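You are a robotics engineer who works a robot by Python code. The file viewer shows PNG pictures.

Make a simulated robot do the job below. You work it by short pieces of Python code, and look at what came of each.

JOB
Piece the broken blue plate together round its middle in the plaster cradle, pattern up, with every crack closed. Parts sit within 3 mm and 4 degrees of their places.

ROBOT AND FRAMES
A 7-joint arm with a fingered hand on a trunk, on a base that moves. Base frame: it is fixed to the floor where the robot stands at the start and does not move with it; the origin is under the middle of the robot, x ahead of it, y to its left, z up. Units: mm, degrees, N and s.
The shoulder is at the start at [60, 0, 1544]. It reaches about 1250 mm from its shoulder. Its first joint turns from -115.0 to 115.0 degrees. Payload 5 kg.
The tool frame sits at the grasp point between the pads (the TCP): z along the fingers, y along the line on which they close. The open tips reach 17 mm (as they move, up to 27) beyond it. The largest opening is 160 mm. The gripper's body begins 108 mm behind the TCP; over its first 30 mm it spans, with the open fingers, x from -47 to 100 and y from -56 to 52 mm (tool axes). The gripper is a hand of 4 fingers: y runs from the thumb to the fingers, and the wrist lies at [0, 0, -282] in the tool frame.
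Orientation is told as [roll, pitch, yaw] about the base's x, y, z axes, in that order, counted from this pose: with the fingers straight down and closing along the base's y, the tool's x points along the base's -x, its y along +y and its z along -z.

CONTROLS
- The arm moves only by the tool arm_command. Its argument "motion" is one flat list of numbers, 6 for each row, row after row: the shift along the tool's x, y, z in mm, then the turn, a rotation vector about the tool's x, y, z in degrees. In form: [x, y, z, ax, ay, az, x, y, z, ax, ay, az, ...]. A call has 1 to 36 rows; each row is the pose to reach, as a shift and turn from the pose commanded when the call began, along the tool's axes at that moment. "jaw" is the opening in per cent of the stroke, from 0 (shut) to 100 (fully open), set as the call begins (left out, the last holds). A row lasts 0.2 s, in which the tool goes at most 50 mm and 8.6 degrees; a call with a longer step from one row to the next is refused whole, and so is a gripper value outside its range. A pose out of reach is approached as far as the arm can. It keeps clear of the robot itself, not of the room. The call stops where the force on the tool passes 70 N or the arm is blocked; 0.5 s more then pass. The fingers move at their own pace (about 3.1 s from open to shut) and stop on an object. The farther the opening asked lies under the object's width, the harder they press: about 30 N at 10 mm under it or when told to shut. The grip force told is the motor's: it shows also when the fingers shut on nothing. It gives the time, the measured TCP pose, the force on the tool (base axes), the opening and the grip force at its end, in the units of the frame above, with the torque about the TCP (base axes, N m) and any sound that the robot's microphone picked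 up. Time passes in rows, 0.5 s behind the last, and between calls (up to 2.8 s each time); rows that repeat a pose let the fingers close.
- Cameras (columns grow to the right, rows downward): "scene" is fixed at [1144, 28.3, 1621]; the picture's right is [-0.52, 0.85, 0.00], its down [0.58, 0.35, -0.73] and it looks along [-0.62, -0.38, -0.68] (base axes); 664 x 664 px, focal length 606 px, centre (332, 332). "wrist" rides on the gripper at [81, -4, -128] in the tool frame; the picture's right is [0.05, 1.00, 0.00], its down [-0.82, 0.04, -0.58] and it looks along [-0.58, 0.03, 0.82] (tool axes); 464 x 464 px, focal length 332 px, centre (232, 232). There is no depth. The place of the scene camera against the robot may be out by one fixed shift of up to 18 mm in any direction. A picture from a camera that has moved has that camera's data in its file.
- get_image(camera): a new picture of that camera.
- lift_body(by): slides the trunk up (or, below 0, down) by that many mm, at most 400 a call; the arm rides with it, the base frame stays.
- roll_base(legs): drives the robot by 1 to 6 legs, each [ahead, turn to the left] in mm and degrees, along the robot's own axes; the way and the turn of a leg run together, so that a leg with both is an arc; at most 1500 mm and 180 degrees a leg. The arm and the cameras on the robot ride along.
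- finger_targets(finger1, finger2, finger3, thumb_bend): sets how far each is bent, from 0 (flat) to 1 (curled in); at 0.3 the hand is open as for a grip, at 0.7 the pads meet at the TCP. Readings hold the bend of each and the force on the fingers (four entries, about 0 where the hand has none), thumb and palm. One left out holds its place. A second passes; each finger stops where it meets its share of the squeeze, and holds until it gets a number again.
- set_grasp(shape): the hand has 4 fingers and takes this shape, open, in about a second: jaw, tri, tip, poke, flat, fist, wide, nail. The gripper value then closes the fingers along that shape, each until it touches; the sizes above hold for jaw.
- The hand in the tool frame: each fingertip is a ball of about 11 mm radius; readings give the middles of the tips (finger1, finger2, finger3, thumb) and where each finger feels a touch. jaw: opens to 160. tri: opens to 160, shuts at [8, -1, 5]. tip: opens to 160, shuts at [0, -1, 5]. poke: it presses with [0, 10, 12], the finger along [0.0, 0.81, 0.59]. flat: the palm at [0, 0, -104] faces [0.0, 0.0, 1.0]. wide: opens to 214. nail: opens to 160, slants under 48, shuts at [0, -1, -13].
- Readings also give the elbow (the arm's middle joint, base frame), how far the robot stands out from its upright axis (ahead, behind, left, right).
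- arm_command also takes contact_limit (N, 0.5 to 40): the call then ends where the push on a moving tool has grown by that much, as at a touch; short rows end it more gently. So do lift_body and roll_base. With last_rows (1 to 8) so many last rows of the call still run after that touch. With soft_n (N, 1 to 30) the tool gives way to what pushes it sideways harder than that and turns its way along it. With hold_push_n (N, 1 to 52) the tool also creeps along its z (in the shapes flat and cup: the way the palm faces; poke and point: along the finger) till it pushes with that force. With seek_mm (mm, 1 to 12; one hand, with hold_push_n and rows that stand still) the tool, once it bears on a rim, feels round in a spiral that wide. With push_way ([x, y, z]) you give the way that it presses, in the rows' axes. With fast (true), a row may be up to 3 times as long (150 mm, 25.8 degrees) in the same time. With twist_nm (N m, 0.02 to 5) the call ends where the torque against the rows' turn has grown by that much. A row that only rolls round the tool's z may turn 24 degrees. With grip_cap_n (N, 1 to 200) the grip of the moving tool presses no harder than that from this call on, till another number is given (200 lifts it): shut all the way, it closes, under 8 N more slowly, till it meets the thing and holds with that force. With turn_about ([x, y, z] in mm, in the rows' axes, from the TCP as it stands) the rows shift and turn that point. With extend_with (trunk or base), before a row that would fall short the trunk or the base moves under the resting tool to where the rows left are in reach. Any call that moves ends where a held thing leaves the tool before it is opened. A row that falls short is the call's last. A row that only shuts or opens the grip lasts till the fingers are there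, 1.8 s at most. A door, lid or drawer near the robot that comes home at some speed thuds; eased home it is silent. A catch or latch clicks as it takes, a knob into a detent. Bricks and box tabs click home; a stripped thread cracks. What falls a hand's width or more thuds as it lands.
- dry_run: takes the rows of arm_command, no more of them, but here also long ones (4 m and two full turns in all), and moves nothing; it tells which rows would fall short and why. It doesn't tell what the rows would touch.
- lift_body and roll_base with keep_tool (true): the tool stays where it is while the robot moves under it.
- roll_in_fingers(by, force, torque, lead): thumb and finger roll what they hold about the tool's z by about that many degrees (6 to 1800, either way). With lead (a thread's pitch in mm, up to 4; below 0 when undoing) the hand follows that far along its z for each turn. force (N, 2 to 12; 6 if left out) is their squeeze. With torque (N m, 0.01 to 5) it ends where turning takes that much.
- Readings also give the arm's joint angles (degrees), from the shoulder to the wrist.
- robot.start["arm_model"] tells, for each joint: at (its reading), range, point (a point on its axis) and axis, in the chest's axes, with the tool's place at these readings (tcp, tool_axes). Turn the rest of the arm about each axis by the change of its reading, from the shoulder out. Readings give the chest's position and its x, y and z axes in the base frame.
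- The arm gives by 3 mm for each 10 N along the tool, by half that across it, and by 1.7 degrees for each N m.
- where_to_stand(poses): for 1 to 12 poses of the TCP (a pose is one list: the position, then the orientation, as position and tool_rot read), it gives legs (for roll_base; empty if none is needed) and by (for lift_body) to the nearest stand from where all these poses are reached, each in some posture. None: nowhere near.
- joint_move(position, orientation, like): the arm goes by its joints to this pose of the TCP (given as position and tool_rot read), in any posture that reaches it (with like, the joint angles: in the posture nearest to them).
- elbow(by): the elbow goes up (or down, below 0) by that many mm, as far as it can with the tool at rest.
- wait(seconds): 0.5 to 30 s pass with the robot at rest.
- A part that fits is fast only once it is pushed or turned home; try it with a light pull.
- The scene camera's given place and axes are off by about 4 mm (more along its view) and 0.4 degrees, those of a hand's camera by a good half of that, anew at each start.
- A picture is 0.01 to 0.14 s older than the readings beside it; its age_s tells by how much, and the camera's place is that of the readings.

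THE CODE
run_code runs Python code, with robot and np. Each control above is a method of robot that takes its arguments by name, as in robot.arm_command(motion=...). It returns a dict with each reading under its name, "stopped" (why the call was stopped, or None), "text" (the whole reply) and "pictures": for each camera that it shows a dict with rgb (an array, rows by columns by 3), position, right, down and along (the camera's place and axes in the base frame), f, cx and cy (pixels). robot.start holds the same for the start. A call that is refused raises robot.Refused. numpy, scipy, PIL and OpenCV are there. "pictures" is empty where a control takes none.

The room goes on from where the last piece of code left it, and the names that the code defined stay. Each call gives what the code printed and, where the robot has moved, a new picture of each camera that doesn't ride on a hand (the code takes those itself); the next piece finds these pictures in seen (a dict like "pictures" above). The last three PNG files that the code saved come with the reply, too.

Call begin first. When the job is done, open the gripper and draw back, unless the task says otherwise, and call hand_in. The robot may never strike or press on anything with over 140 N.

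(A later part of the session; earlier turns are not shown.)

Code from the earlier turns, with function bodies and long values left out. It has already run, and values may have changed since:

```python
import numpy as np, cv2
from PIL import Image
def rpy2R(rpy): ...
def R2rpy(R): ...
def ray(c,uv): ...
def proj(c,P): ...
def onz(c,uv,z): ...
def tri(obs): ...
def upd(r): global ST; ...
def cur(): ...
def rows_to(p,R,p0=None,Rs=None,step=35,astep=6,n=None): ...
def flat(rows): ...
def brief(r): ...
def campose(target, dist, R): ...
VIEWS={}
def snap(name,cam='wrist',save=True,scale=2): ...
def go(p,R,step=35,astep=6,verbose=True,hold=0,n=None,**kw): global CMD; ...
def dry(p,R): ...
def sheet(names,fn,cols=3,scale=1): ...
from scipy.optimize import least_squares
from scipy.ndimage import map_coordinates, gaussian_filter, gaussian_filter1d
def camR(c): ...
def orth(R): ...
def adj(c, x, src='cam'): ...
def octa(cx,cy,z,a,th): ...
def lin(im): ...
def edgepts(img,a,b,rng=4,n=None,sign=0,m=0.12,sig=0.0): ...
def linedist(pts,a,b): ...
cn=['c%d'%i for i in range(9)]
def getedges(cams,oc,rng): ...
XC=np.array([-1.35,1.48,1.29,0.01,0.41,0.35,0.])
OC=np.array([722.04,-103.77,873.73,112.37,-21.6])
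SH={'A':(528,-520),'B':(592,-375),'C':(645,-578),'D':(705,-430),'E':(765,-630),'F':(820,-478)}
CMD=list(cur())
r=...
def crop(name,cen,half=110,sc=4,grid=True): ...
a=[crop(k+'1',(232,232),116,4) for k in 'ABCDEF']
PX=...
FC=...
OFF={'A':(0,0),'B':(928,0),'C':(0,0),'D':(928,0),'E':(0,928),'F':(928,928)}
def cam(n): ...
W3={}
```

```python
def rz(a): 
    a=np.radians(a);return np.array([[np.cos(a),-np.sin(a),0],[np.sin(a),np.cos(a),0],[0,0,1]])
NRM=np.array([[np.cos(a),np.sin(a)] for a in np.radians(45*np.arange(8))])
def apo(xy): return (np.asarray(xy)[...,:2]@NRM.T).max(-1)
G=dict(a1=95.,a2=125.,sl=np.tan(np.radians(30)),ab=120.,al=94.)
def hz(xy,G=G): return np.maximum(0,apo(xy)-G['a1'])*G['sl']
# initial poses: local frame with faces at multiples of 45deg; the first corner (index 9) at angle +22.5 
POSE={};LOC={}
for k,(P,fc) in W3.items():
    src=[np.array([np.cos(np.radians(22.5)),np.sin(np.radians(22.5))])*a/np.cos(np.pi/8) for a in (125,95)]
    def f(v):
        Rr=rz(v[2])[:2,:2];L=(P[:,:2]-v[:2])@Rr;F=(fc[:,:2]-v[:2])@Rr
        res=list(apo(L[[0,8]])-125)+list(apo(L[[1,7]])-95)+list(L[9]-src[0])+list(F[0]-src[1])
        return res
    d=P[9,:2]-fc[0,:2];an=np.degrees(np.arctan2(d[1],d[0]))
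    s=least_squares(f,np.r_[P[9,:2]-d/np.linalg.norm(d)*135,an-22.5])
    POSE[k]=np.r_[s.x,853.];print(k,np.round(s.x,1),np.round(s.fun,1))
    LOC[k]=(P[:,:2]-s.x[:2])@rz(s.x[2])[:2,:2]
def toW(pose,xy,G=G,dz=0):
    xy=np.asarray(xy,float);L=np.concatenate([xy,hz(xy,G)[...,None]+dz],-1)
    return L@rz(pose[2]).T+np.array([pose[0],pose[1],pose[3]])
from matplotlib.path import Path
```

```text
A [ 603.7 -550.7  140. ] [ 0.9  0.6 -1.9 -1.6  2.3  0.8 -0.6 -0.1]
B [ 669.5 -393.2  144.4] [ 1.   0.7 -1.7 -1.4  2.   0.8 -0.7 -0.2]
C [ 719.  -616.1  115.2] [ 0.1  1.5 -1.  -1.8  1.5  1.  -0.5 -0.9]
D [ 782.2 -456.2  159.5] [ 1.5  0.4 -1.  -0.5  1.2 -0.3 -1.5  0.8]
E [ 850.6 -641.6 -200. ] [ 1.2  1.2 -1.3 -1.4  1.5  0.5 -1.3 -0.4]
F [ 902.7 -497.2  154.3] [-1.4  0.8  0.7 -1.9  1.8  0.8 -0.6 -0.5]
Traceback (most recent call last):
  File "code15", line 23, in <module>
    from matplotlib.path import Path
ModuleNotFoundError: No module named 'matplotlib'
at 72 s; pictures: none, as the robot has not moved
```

```python
MASK=np.zeros((464,464),np.uint8)
cv2.fillPoly(MASK,[np.array([(0,160),(62,160),(75,300),(112,425),(350,425),(372,240),(392,190),(415,122),(464,120),(464,464),(0,464)])],1)
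def okpix(uv,m=4):
    u=uv[...,0];v=uv[...,1]
    ins=(u>m)&(u<464-m)&(v>m)&(v<464-m)
    return ins&(MASK[np.clip(v,0,463).astype(int),np.clip(u,0,463).astype(int)]==0)
def inpoly(poly,pts):
    return np.array([cv2.pointPolygonTest(np.asarray(poly,np.float32),(float(p[0]),float(p[1])),True) for p in pts])
def ringsegs(k,a,marg=3):
    # segments of octagon with apothem a inside shard k
    out=[]
    for j in range(8):
        n=NRM[j];t=np.array([-n[1],n[0]]);s=np.linspace(-1,1,81)*a*np.tan(np.pi/8)*.93
        pts=n*a+s[:,None]*t
        pp=n*min(a,118)+s[:,None]*t*min(a,118)/a
        ins=inpoly(LOC[k],pp)>marg
        if ins.sum()>6: out.append((j,s[ins].min(),s[ins].max()))
    return out
def segpts(j,s0,s1,a):
    n=NRM[j];t=np.array([-n[1],n[0]]);return np.array([n*a+s0*t,n*a+s1*t])
def ridgepts(img,a,b,rng=4,m=.02):
    a=np.array(a,float);b=np.array(b,float);L=np.linalg.norm(b-a);t=(b-a)/L;nn=np.array([t[1],-t[0]])
    ss=np.arange(-rng,rng+.01,.25);out=[];mag=[]
    for u in np.linspace(m,1-m,max(3,int(L/3))):
        q=a+(b-a)*u;pr=0
        for du in(-1,0,1):
            P=q+du*t+ss[:,None]*nn
            pr=pr+map_coordinates(img,[P[:,1]-.5,P[:,0]-.5],order=1,mode='nearest')/3
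        g=-gaussian_filter1d(pr,2,mode='nearest');k=np.argmax(g[2:-2])+2
        den=g[k-1]-2*g[k]+g[k+1];o=0.5*(g[k-1]-g[k+1])/den if den<0 else 0
        out.append(q+(ss[k]+np.clip(o,-1,1)*.25)*nn);mag.append(g[k]-g.min())
    return np.array(out),np.array(mag)
tn=['t0','t1','A0','B0']+[k+'1' for k in 'ABCDEF']+['o%d'%i for i in range(7)]
KS='ABCDEF'
VX={n:np.zeros(6) for n in tn+cn}
def cam(n): return adj(VIEWS[n],np.r_[XC[:6]+VX.get(n,0),XC[6]],'tcp')
g=np.array([93.,121.,16.,0.]) # line centre apothem, band apothem, band height
for rng in (5,3,2.5):
    E=[]
    for n in tn:
        c=cam(n);img=c['rgb'][:,:,0].astype(float)
        for k in KS:
            for typ in (0,1):
                for j,s0,s1 in ringsegs(k,g[typ]):
                    L=np.c_[segpts(j,s0,s1,g[typ]),[g[2]*typ]*2];Pw=L@rz(POSE[k][2]).T+POSE[k][[0,1,3]]
                    uv=proj(c,Pw)
                    if not okpix(uv).all() or np.linalg.norm(uv[0]-uv[1])<10: continue
                    vd=c['position']-Pw.mean(0);vd/=np.linalg.norm(vd)
                    nr=rz(POSE[k][2])@np.r_[-NRM[j]*.5,.866]
                    if vd@nr<.6: continue
                    if typ==0: p,m=ridgepts(img,uv[0],uv[1],rng)
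                    else: p,m=edgepts(img,uv[0],uv[1],rng,sign=1,m=.02)
                    if (m>12).sum()>2: E.append((n,k,typ,j,s0,s1,p[m>12]))
    def unpack(v):
        gg=v[:3];z=v[3];po={k:np.r_[v[4+3*i:7+3*i],z] for i,k in enumerate(KS)}
        xc=np.r_[v[22:28],0];vx={n:v[28+6*i:34+6*i] for i,n in enumerate(tn)}
        return gg,po,xc,vx
    def f(v):
        gg,po,xc,vx=unpack(v);cams={n:adj(VIEWS[n],np.r_[xc[:6]+vx[n],0],'tcp') for n in tn};res=[]
        RZ={k:rz(po[k][2]).T for k in KS}
        for n,k,typ,j,s0,s1,p in E:
            L=np.c_[segpts(j,s0,s1,gg[typ]),[gg[2]*typ]*2];uv=proj(cams[n],L@RZ[k]+po[k][[0,1,3]])
            res.append(linedist(p,uv[0],uv[1]))
        res.append(v[22:25]/2*.7);res.append(v[25:28]/.25*.7)
        for n in tn: res.append(vx[n]/np.array([.6]*3+[.12]*3)*.7)
        return np.concatenate(res)
    v0=np.r_[g[:3],POSE['A'][3],np.concatenate([POSE[k][:3] for k in KS]),XC[:6],np.concatenate([VX[n] for n in tn])]
    s=least_squares(f,v0,loss='soft_l1',f_scale=.7,max_nfev=15)
    g,POSE,XC,vx=unpack(s.x);VX.update(vx)
    print(len(E),np.round(g,2),np.round(XC,2),np.median(np.abs(s.fun)))
for k in KS: print(k,np.round(POSE[k],1))
print(np.round(np.array([VX[n] for n in tn]),2))
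```

```text
169 [ 94.53 123.54  14.46] [-1.34  1.42  2.88 -0.1   0.4   0.02  0.  ] 0.20013858548561866
178 [ 94.71 124.09  13.57] [-0.44  0.97  1.11 -0.19  0.23 -0.11  0.  ] 0.13933773061005095
179 [ 94.89 124.33  13.46] [-0.29  0.98  0.7  -0.17  0.21 -0.13  0.  ] 0.14179690096911873
A [ 604.3 -551.   140.6  847.5]
B [ 670.7 -393.1  144.9  847.5]
C [ 721.1 -614.8  116.1  847.5]
D [ 784.4 -455.2  160.2  847.5]
E [ 852.7 -641.1 -199.5  847.5]
F [ 904.8 -495.3  155.9  847.5]
[[ 0.6  -0.38  0.85 -0.06  0.07 -0.14]
 [-0.26 -0.31  0.32  0.09 -0.   -0.04]
 [ 0.28 -0.12  0.02  0.01  0.09  0.04]
 [-0.6  -0.16 -0.05  0.02 -0.06  0.05]
 [ 0.18  0.13 -0.98 -0.01  0.01 -0.02]
 [-0.   -0.06 -0.34  0.03  0.    0.08]
 [-0.5   0.84 -0.31  0.15 -0.    0.01]
 [ 0.01  0.85  1.    0.25  0.06 -0.04]
 [-0.05  0.1   0.44  0.08 -0.12  0.15]
 [ 0.3  -0.78  0.01  0.05  0.11 -0.04]
 [ 1.   -0.1   0.29  0.    0.01  0.01]
 [ 0.39 -0.4   0.51 -0.12  0.05 -0.02]
 [-0.15 -0.04 -0.6  -0.22  0.04  0.04]
 [-0.   -0.39 -0.2  -0.22 -0.04  0.02]
 [-0.83  0.14 -0.65 -0.03 -0.03 -0.16]
 [-0.14  1.07 -0.32 -0.08 -0.08  0.08]
 [-0.13  0.59  0.22 -0.02 -0.07 -0.09]]
at 72 s; pictures: none, as the robot has not moved
```

```python
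G.update(a1=96.,sl=13.46/(124.33-96),a2=130)
def backproj(c,uv,pose):
    out=[]
    for u in np.atleast_2d(uv):
        z=pose[3]
        for i in range(20):
            P=onz(c,u,z);L=(P[:2]-pose[:2])@rz(pose[2])[:2,:2];z=pose[3]+hz(L)
        out.append(L)
    return np.array(out)
def rect(c,pose,ext=(-150,150,-150,150),sc=4):
    xs=np.arange(ext[0],ext[1],1/sc)+.5/sc;ys=np.arange(ext[3],ext[2],-1/sc)-.5/sc
    X,Y=np.meshgrid(xs,ys);uv=proj(c,toW(pose,np.stack([X,Y],-1)))
    return cv2.remap(c['rgb'],(uv[...,0]-.5).astype(np.float32),(uv[...,1]-.5).astype(np.float32),cv2.INTER_CUBIC)
def l2px(xy,ext,sc): 
    xy=np.asarray(xy);return np.stack([(xy[...,0]-ext[0])*sc-.5,(ext[3]-xy[...,1])*sc-.5],-1)
for k in KS:
    uv=(np.array(PX[k])-OFF[k])/4+116
    LOC[k]=backproj(cam(k+'1'),uv,POSE[k])
    L=LOC[k];print(k,'apo',np.round(apo(L),1));print('  r',np.round(np.hypot(*L.T),1),'\n  ang',np.round(np.degrees(np.arctan2(L[:,1],L[:,0])),1))
# centre piece
uvM=np.array([(102,487),(352,213),(672,125),(823,455),(692,828),(345,775)])/8+[172,180]
for z in (866,869):
    PM=onz(cam('c7'),uvM,z);d=PM[:,:2]-OC[:2];print(np.round(np.hypot(*d.T),1),np.round(np.degrees(np.arctan2(d[:,1],d[:,0]))-OC[4],1),np.round(np.linalg.norm(np.diff(d,axis=0,append=d[:1]),axis=1),1))
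print(onz(cam('c7'),np.array([490,483])/8+[172,180],867))
```

```text
A apo [128.9  94.4  77.1  38.   33.2  62.4  89.6  94.8 128.8 130.3]
  r [134.   96.1  77.6  38.7  33.6  65.5  89.7  95.  130.3 141. ] 
  ang [-15.9 -10.7  -6.3 -11.   53.5  62.9  48.5  49.2  53.8  22.5]
B apo [129.2  94.9  85.7  58.2  30.2  37.8  78.9  95.3 129.1 130.3]
  r [130.5  96.4  87.2  58.3  31.1  37.8  80.5  95.8 129.2 141.1] 
  ang [ -7.9 -10.  -10.9  -2.4 -13.6  48.   56.5  50.6  42.9  22.5]
C apo [128.1  95.4  77.6  38.5  30.8  59.1  84.   95.6 130.3 130.1]
  r [128.2  95.8  79.1  38.5  33.3  59.7  88.6  99.5 133.6 140.6] 
  ang [-1.1  5.4 11.3  2.3 67.2 53.2 63.5 61.3 57.7 22.7]
D apo [129.2  95.   89.1  62.9  33.4  37.3  71.6  97.3 129.8 130.1 129.8]
  r [130.5  95.2  89.2  65.9  33.8  40.1  73.6 104.4 135.4 140.6 140.2] 
  ang [-36.7 -41.1 -42.3 -27.6 -36.5  21.7  13.5  23.7  28.5  22.7 -22.2]
E apo [129.7  95.8  71.5  36.9  30.   58.4  86.7  95.7 129.8 130. ]
  r [135.2 103.5  73.3  39.8  30.7  58.4  88.4  97.2 131.2 140.7] 
  ang [-16.5 -22.2 -32.1 -22.9  32.6  43.7  33.9  34.9  36.5  22.5]
F apo [125.9  95.7  84.4  59.5  29.9  37.7  77.7  95.6 129.7 130.4 129.3]
  r [129.3  99.5  88.7  60.   32.4  38.5  78.   97.2 134.8 140.9 139.7] 
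  ang [-31.8 -29.1 -27.  -38.  -22.5  32.9  39.7  34.7  29.1  22.7 -22.2]
[39.7 30.7 41.  34.6 41.8 33.9] [ -84.9 -148.7  156.7   98.    34.2  -21.9] [38.  34.2 37.4 40.9 36.3 38.7]
[39.4 30.5 40.6 34.1 41.2 33.5] [ -85.  -148.6  156.9   98.3   34.1  -22.2] [37.6 33.8 37.  40.4 35.9 38.3]
[ 722.42045157 -103.82263779  867.        ]
at 72 s; pictures: none, as the robot has not moved
```

```python
ROT={'F':0,'A':45,'D':135,'E':180,'B':225,'C':270}
ORD='FADEBC'
PP={k:np.r_[POSE[k][:2],POSE[k][2]-ROT[k],POSE[k][3]] for k in KS}   # pose of plate frame on tray
PL={k:LOC[k]@rz(ROT[k])[:2,:2].T for k in KS}
CP=np.array([OC[0],OC[1],OC[4],868.])
PL['M']=backproj(cam('c7'),uvM,CP)
ext=(-145,145,-145,145);sc=4
can=np.zeros((290*sc,290*sc,3),np.uint8)
for k in 'M'+KS:
    im=rect(cam(k+'1') if k!='M' else cam('c4'),PP.get(k,CP),ext,sc)
    m=np.zeros(can.shape[:2],np.uint8);cv2.fillPoly(m,[np.round(l2px(PL[k],ext,sc)).astype(np.int32)],1)
    can[m>0]=im[m>0]
for k in KS:
    cv2.polylines(can,[np.round(l2px(PL[k],ext,sc)).astype(np.int32)],True,(255,0,0),1)
    cv2.putText(can,k,tuple(np.round(l2px(PL[k].mean(0),ext,sc)).astype(int).tolist()),0,1.5,(255,0,0),3)
Image.fromarray(can).save('x1.png')
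```

```text
at 72 s; pictures: x1.png
```

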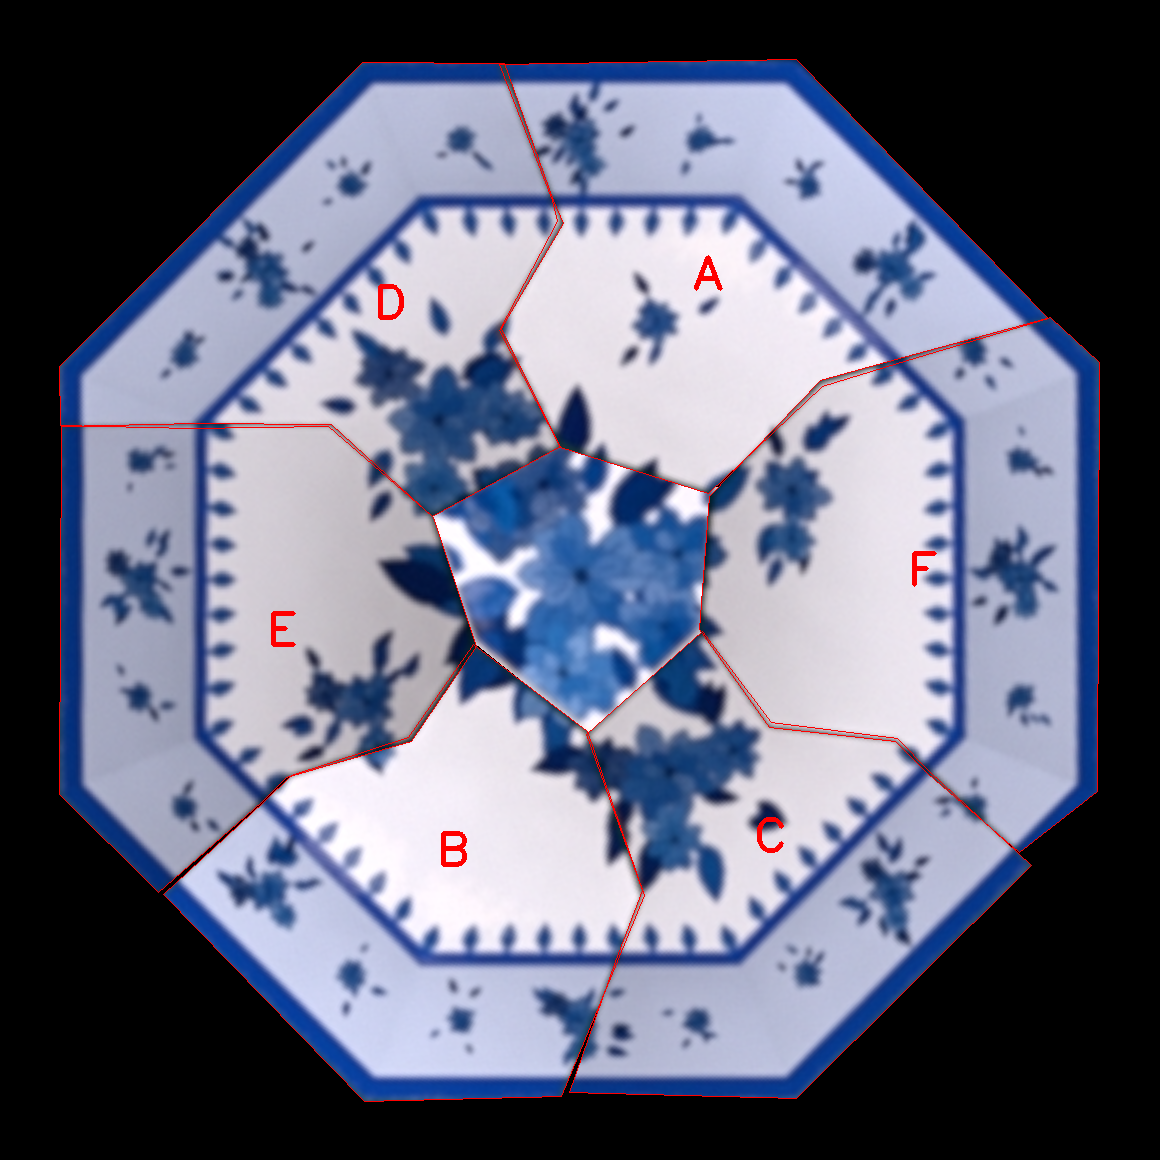

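```python
go(CMD[0]+[0,0,100],CMD[1],verbose=False)
p=np.array([800,-190,1200.]);R=rpy2R([0,0,32])
print(dry(p,R));r=go(p,R)
def still(n=1,**kw):
    r=upd(robot.arm_command(motion=[0.]*6*n,**kw));return r
ims=[]
for j in (100,75,65,55,40,10):
    r=still(8,jaw=j);print(j,r['gripper_width'],r['bend'],r['fingertips'])
    s=snap('hs%d'%j,'scene',save=False);snap('hw%d'%j,save=False)
    ims.append(crop('hs%d'%j,proj(s,np.array(r['position'])+[0,0,60]),130,2))
Image.fromarray(np.vstack([np.hstack(ims[:3]),np.hstack(ims[3:])])).save('x1.png')
sheet(['hw%d'%j for j in (100,75,65,55,40,10)],'sheet.png')
```

```text
would fall short: row 12 (row 12: joint 7 at its end (1 is at the shoulder); short by 36.0 mm and 3.0 degrees; another posture of the arm reaches the last pose; with extend_with the robot looks for a place from which the rows are in reach)
p=[782.5, -216.1, 1189.2] rpy=[0.0, 0.4, 35.4] F=[-0.3, -0.7, -0.8] T=[0.05, 0.02, -0.03] w=159.7 g=0.1 stop=None | err [-17.5 -26.1 -10.8] [-0.22  0.33  3.4 ]
time: 77.1
position: [782.5, -216.1, 1189.2]
tool_rot: [0.0, 0.4, 35.4]
contact_force: [-0.3, -0.7, -0.8]
ft_torque: [0.05, 0.02, -0.03]
gripper_width: 159.7
grip_force: 0.1
shape: jaw
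bend: [0.3, 0.3, 0.3, 0.3]
finger forces: [0.1, 0.0, 0.0, 0.1, 0.1, 0.0]
fingertips: [[30.6, 89.6, 6.3], [0.6, 90.2, 5.4], [-30.1, 90.1, 5.2], [0.0, -92.0, 3.6]]
joint angles: [-23.9, 87.4, -101.7, 85.5, 87.8, 101.7
100 159.7 [0.3, 0.3, 0.3, 0.3] [[30.6, 89.6, 6.3], [0.6, 90.2, 5.4], [-30.1, 90.1, 5.2], [0.0, -92.0, 3.6]]
75 120.3 [0.4, 0.4, 0.4, 0.41] [[30.1, 71.2, 7.2], [-0.3, 70.1, 6.3], [-30.3, 71.8, 6.5], [-0.2, -72.9, 3.7]]
65 104.0 [0.44, 0.44, 0.44, 0.44] [[30.0, 62.6, 6.2], [0.2, 62.4, 6.8], [-30.3, 62.4, 7.1], [0.3, -65.0, 6.0]]
55 88.2 [0.48, 0.48, 0.48, 0.48] [[30.2, 53.7, 6.9], [0.3, 54.0, 6.9], [-30.0, 54.4, 7.2], [0.6, -56.2, 5.0]]
40 63.8 [0.54, 0.54, 0.54, 0.54] [[30.4, 43.0, 5.9], [0.1, 43.3, 6.1], [-30.1, 42.6, 6.2], [0.5, -43.4, 3.0]]
10 15.3 [0.66, 0.66, 0.66, 0.66] [[29.7, 18.4, 7.2], [-0.1, 18.4, 6.9], [-30.0, 18.1, 7.3], [0.3, -19.4, 4.3]]
at 93 s; pictures: scene, x1.png, sheet.png
```

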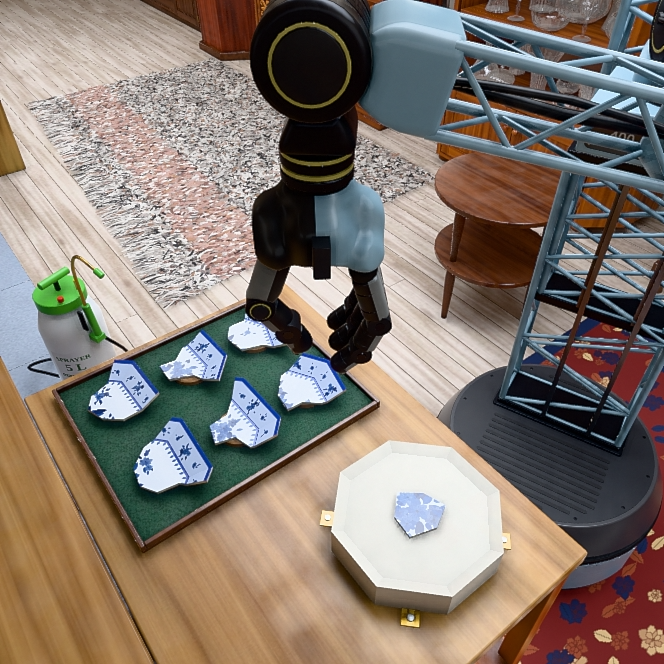

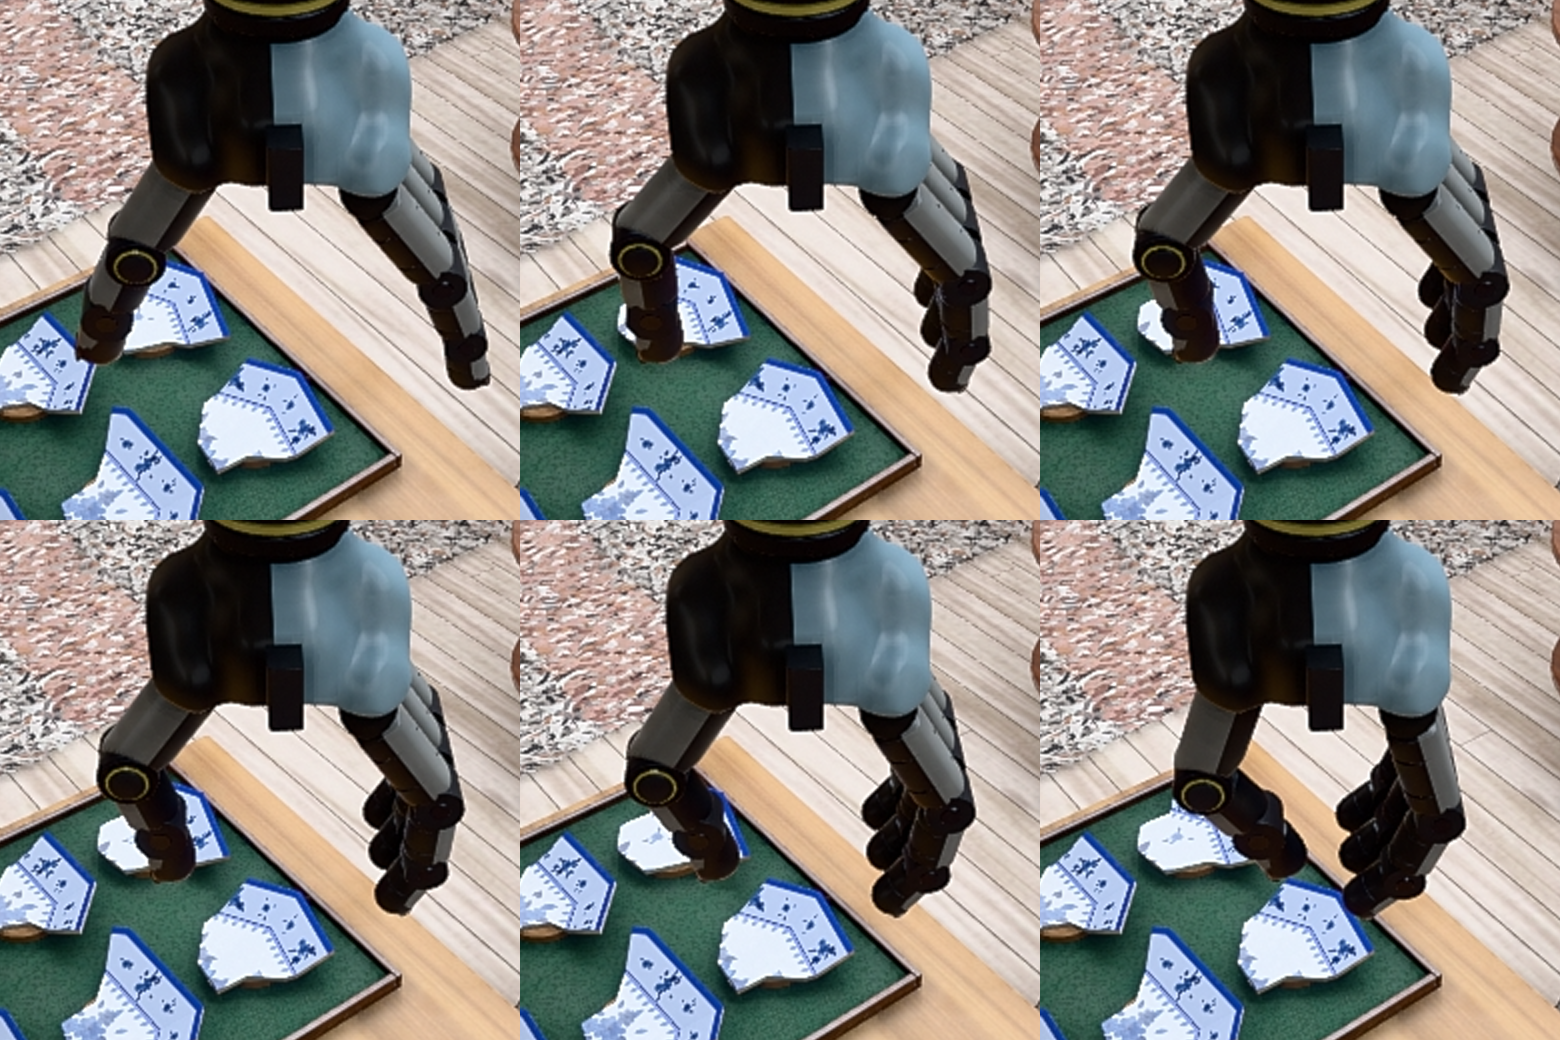

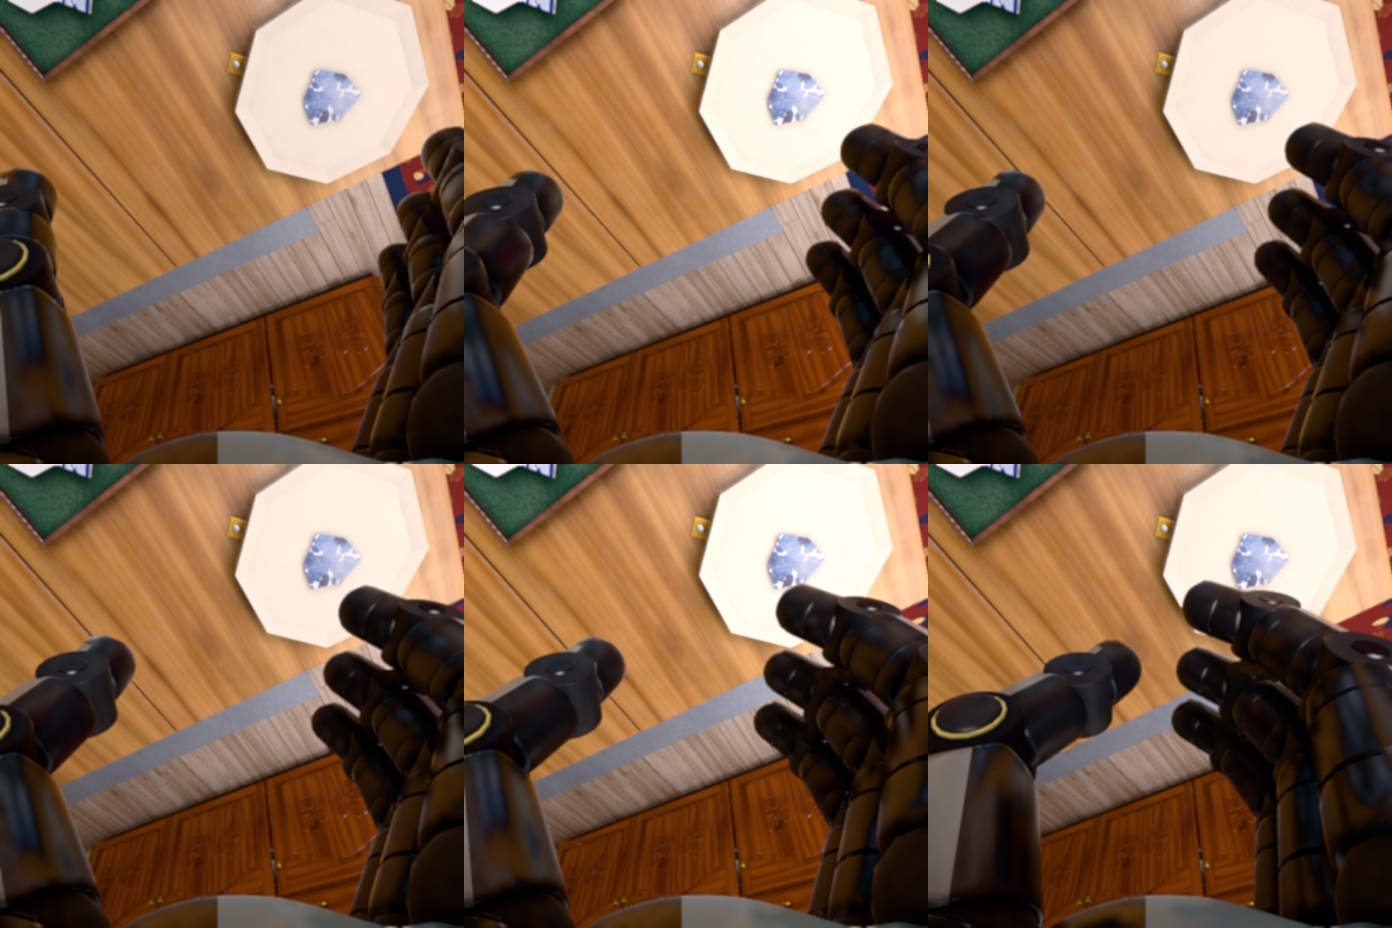

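```python
r=still(8,jaw=100);print(r['joint angles'],r['elbow'])
r=upd(robot.joint_move(position=[700,-250,1130],orientation=[0,0,68],like=[45,55,30,100,130,-60,30]));print(r['text'])
CMD=list(cur())
print(robot.where_to_stand(poses=[[775,-622,855,5,0,78],[775,-622,960,5,0,78],[530,-520,855,5,0,70],[810,-135,900,0,0,-112],[640,-80,900,0,0,75]])['text'])
```

```text
[-23.9, 87.4, -101.6, 85.4, 87.8, 101.6, 172.6] [533.5, 164.1, 1369.1]
time: 106.5
position: [699.8, -250.3, 1129.4]
tool_rot: [0.2, 0.1, 68.2]
contact_force: [0.4, -0.3, 0.1]
ft_torque: [0.04, 0.02, 0.0]
gripper_width: 158.7
grip_force: 0.0
shape: jaw
bend: [0.3, 0.3, 0.3, 0.31]
finger forces: [0.1, 0.2, 0.1, 0.0, 0.0, 0.0]
fingertips: [[30.7, 90.1, 6.2], [-0.1, 90.3, 5.9], [-30.0, 89.9, 6.5], [0.0, -93.0, 4.7]]
joint angles: [51.1, 45.2, 42.7, 98.8, 142.1, -51.7, 29.6]
elbow: [317.3, -277.4, 1669.5]
trunk travel left (down, up): [-694.0, 296.0]
robot x, y, heading: [-2.1, -0.9, -0.3]
stands out: [805.0, 310.0, 350.0, 358.0]
chest position: [-0.0, -0.4, 1342.9]
chest axes: [[1.0, 0.0, -0.0002], [0.0, 1.0, 0.0004], [0.0002, -0.0004, 1.0]]
legs: [[0.0, -45.0], [212.1, 0.0], [0.0, 45.0]]
by: 0.0
at 107 s; pictures: scene
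```

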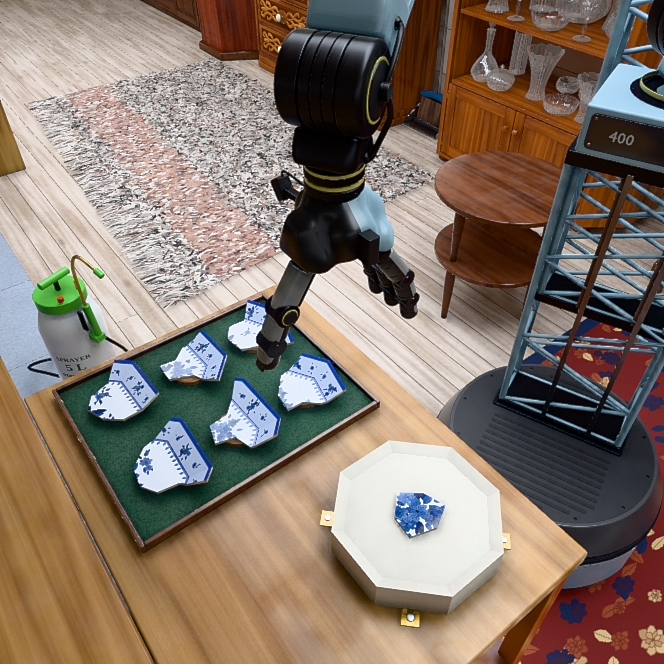

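```python
r=upd(robot.roll_base(legs=[[0,-38],[110,0],[0,16]],keep_tool=True));print(r['text'])
CMD=list(cur())
c=snap('b0')
```

```text
time: 118.0
position: [700.0, -250.5, 1129.4]
tool_rot: [-0.1, -0.2, 67.9]
contact_force: [0.5, 1.2, 0.6]
ft_torque: [0.02, -0.04, 0.01]
gripper_width: 158.7
grip_force: 0.1
shape: jaw
bend: [0.3, 0.3, 0.3, 0.31]
finger forces: [0.1, 0.0, 0.1, 0.0, 0.0, 0.1]
fingertips: [[30.7, 90.1, 6.2], [-0.1, 90.3, 5.9], [-30.0, 89.9, 6.5], [0.0, -93.0, 4.7]]
joint angles: [31.8, 38.6, 49.6, 116.2, 137.9, -44.7, 42.7]
elbow: [365.0, -349.1, 1709.2]
trunk travel left (down, up): [-694.0, 296.0]
robot x, y, heading: [88.1, -71.7, -22.6]
stands out: [742.0, 310.0, 350.0, 350.0]
chest position: [88.6, -70.7, 1343.3]
chest axes: [[0.9218, -0.3877, -0.0002], [0.3877, 0.9218, 0.0], [0.0002, -0.0001, 1.0]]
at 118 s; pictures: scene, b0.png
```

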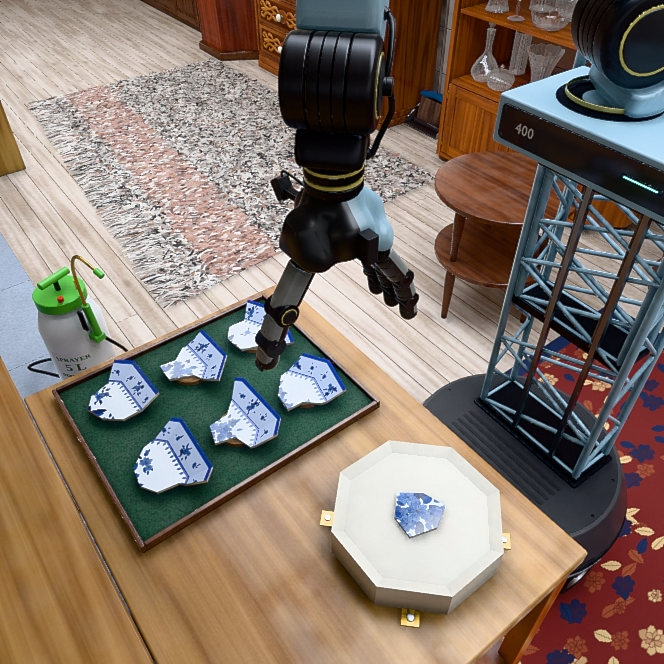

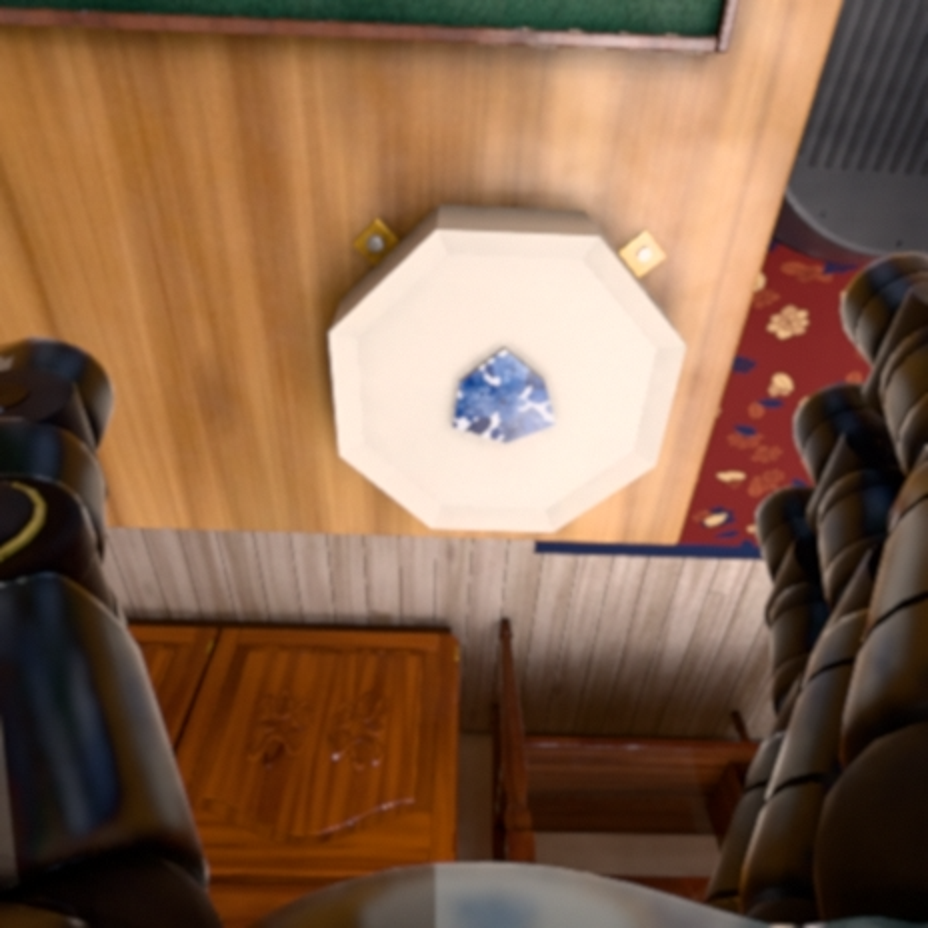

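```python
def sgo(p,R,**kw):
    t=dry(p,R)
    if not t.startswith('every'): raise RuntimeError('dry: '+t[:400])
    return go(p,R,**kw)
CC=np.array([722,-104,866.])
for nm,rpy,d in [('c9',[0,5,68],260),('c10',[0,30,100],235),('c11',[0,35,158],235),('c12',[0,0,158],260),('c13',[0,5,205],260),('c14',[0,20,248],240),('c15',[20,15,205],260),('c16',[-20,15,130],260)]:
    R=rpy2R(rpy);p=campose(CC,d,R)
    low=min((p+R@np.array(q))[2]-13 for q in [(30,91,6),(-30,91,6),(0,-93,4)])
    t=dry(p,R);print(nm,np.round(p),round(low),t[:100])
    if t.startswith('every') and low>890:
        r=go(p,R,hold=3);print(r['joint angles'],r['elbow']);snap(nm,save=False)
sheet([n for n in ['c%d'%i for i in range(9,17)] if n in VIEWS],'sheet.png')
```

```text
c9 [ 702. -163.  956.] 935 every row is in reach
p=[701.1, -161.6, 961.2] rpy=[0.0, 5.0, 68.0] F=[1.3, 0.3, 0.5] T=[-0.01, 0.03, 0.0] w=158.7 g=0.1 stop=None | err [-1.2  1.   5. ] [ 0.  0. -0.]
[8.1, 50.5, 32.2, 116.9, 120.0, -34.1, 68.5] [505.8, -284.3, 1628.4]
c10 [ 728. -119.  949.] 916 every row is in reach
p=[728.3, -118.1, 952.5] rpy=[0.0, 30.0, 99.7] F=[-0.3, -0.2, -0.3] T=[-0.01, -0.02, 0.01] w=158.7 g=0.1 stop=None | err [0.7 0.7 3.5] [-0.  -0.  -0.3]
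[-15.0, 53.2, 23.4, 114.8, 100.5, -49.5, 69.7] [564.3, -135.6, 1604.4]
c11 [ 731. -104.  950.] 915 every row is in reach
p=[731.9, -103.6, 952.9] rpy=[-0.2, 34.9, 157.9] F=[-0.4, 0.2, -0.1] T=[-0.01, -0.03, 0.0] w=158.7 g=0.0 stop=None | err [1.2 0.8 2.9] [0.19 0.03 0.01]
[-11.2, 50.4, 19.4, 132.3, 38.1, -43.5, 70.9] [550.7, -162.1, 1623.9]
c12 [ 788. -127.  951.] 932 every row is in reach
p=[788.1, -126.4, 954.3] rpy=[0.1, -0.2, 157.9] F=[0.6, 0.1, 0.5] T=[-0.01, -0.04, 0.01] w=158.7 g=0.0 stop=None | err [0.5 0.2 3.8] [-0.02  0.22 -0.1 ]
[-47.8, 57.3, -37.2, 104.9, 55.2, 38.3, 66.2] [550.7, 65.9, 1579.0]
c13 [776. -75. 956.] 935 every row is in reach
p=[774.9, -73.6, 960.6] rpy=[-0.1, 4.9, -155.1] F=[-0.8, 0.1, -0.3] T=[-0.01, -0.02, 0.0] w=158.7 g=0.1 stop=None | err [-1.5  1.   4.4] [ 0.05  0.13 -0.09]
[-41.0, 49.6, -21.8, 110.5, 48.1, 24.9, 24.8] [535.7, 16.0, 1630.1]
c14 [731. -74. 950.] 921 every row is in reach
p=[730.6, -74.2, 954.8] rpy=[-0.1, 20.2, -111.9] F=[-0.7, 0.8, -0.4] T=[0.03, 0.02, -0.01] w=158.7 g=0.0 stop=None | err [-0.1 -0.1  5. ] [0.22 0.01 0.13]
[-4.9, 47.7, 12.6, 118.1, 45.1, 14.8, -31.4] [522.0, -208.4, 1642.4]
c15 [751. -55. 959.] 912 every row is in reach
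p=[750.9, -53.5, 962.8] rpy=[19.7, 15.0, -154.9] F=[0.8, -0.1, 0.1] T=[0.01, 0.01, 0.01] w=158.7 g=0.1 stop=None | err [0.2 1.4 3.4] [0.26 0.12 0.18]
[-10.2, 49.3, 27.2, 123.9, 69.5, -35.1, -2.9] [542.7, -164.5, 1632.6]
c16 [ 732. -156.  962.] 906 every row is in reach
p=[732.3, -155.7, 965.6] rpy=[-19.9, 15.1, 130.0] F=[-1.0, -0.3, -0.1] T=[0.02, 0.01, 0.02] w=158.7 g=0.1 stop=None | err [ 0.2 -0.   3.7] [-0.14  0.01 -0.03]
[26.2, 57.8, 46.5, 129.2, 51.4, -32.7, 57.7] [454.3, -405.9, 1577.4]
at 139 s; pictures: scene, sheet.png
```

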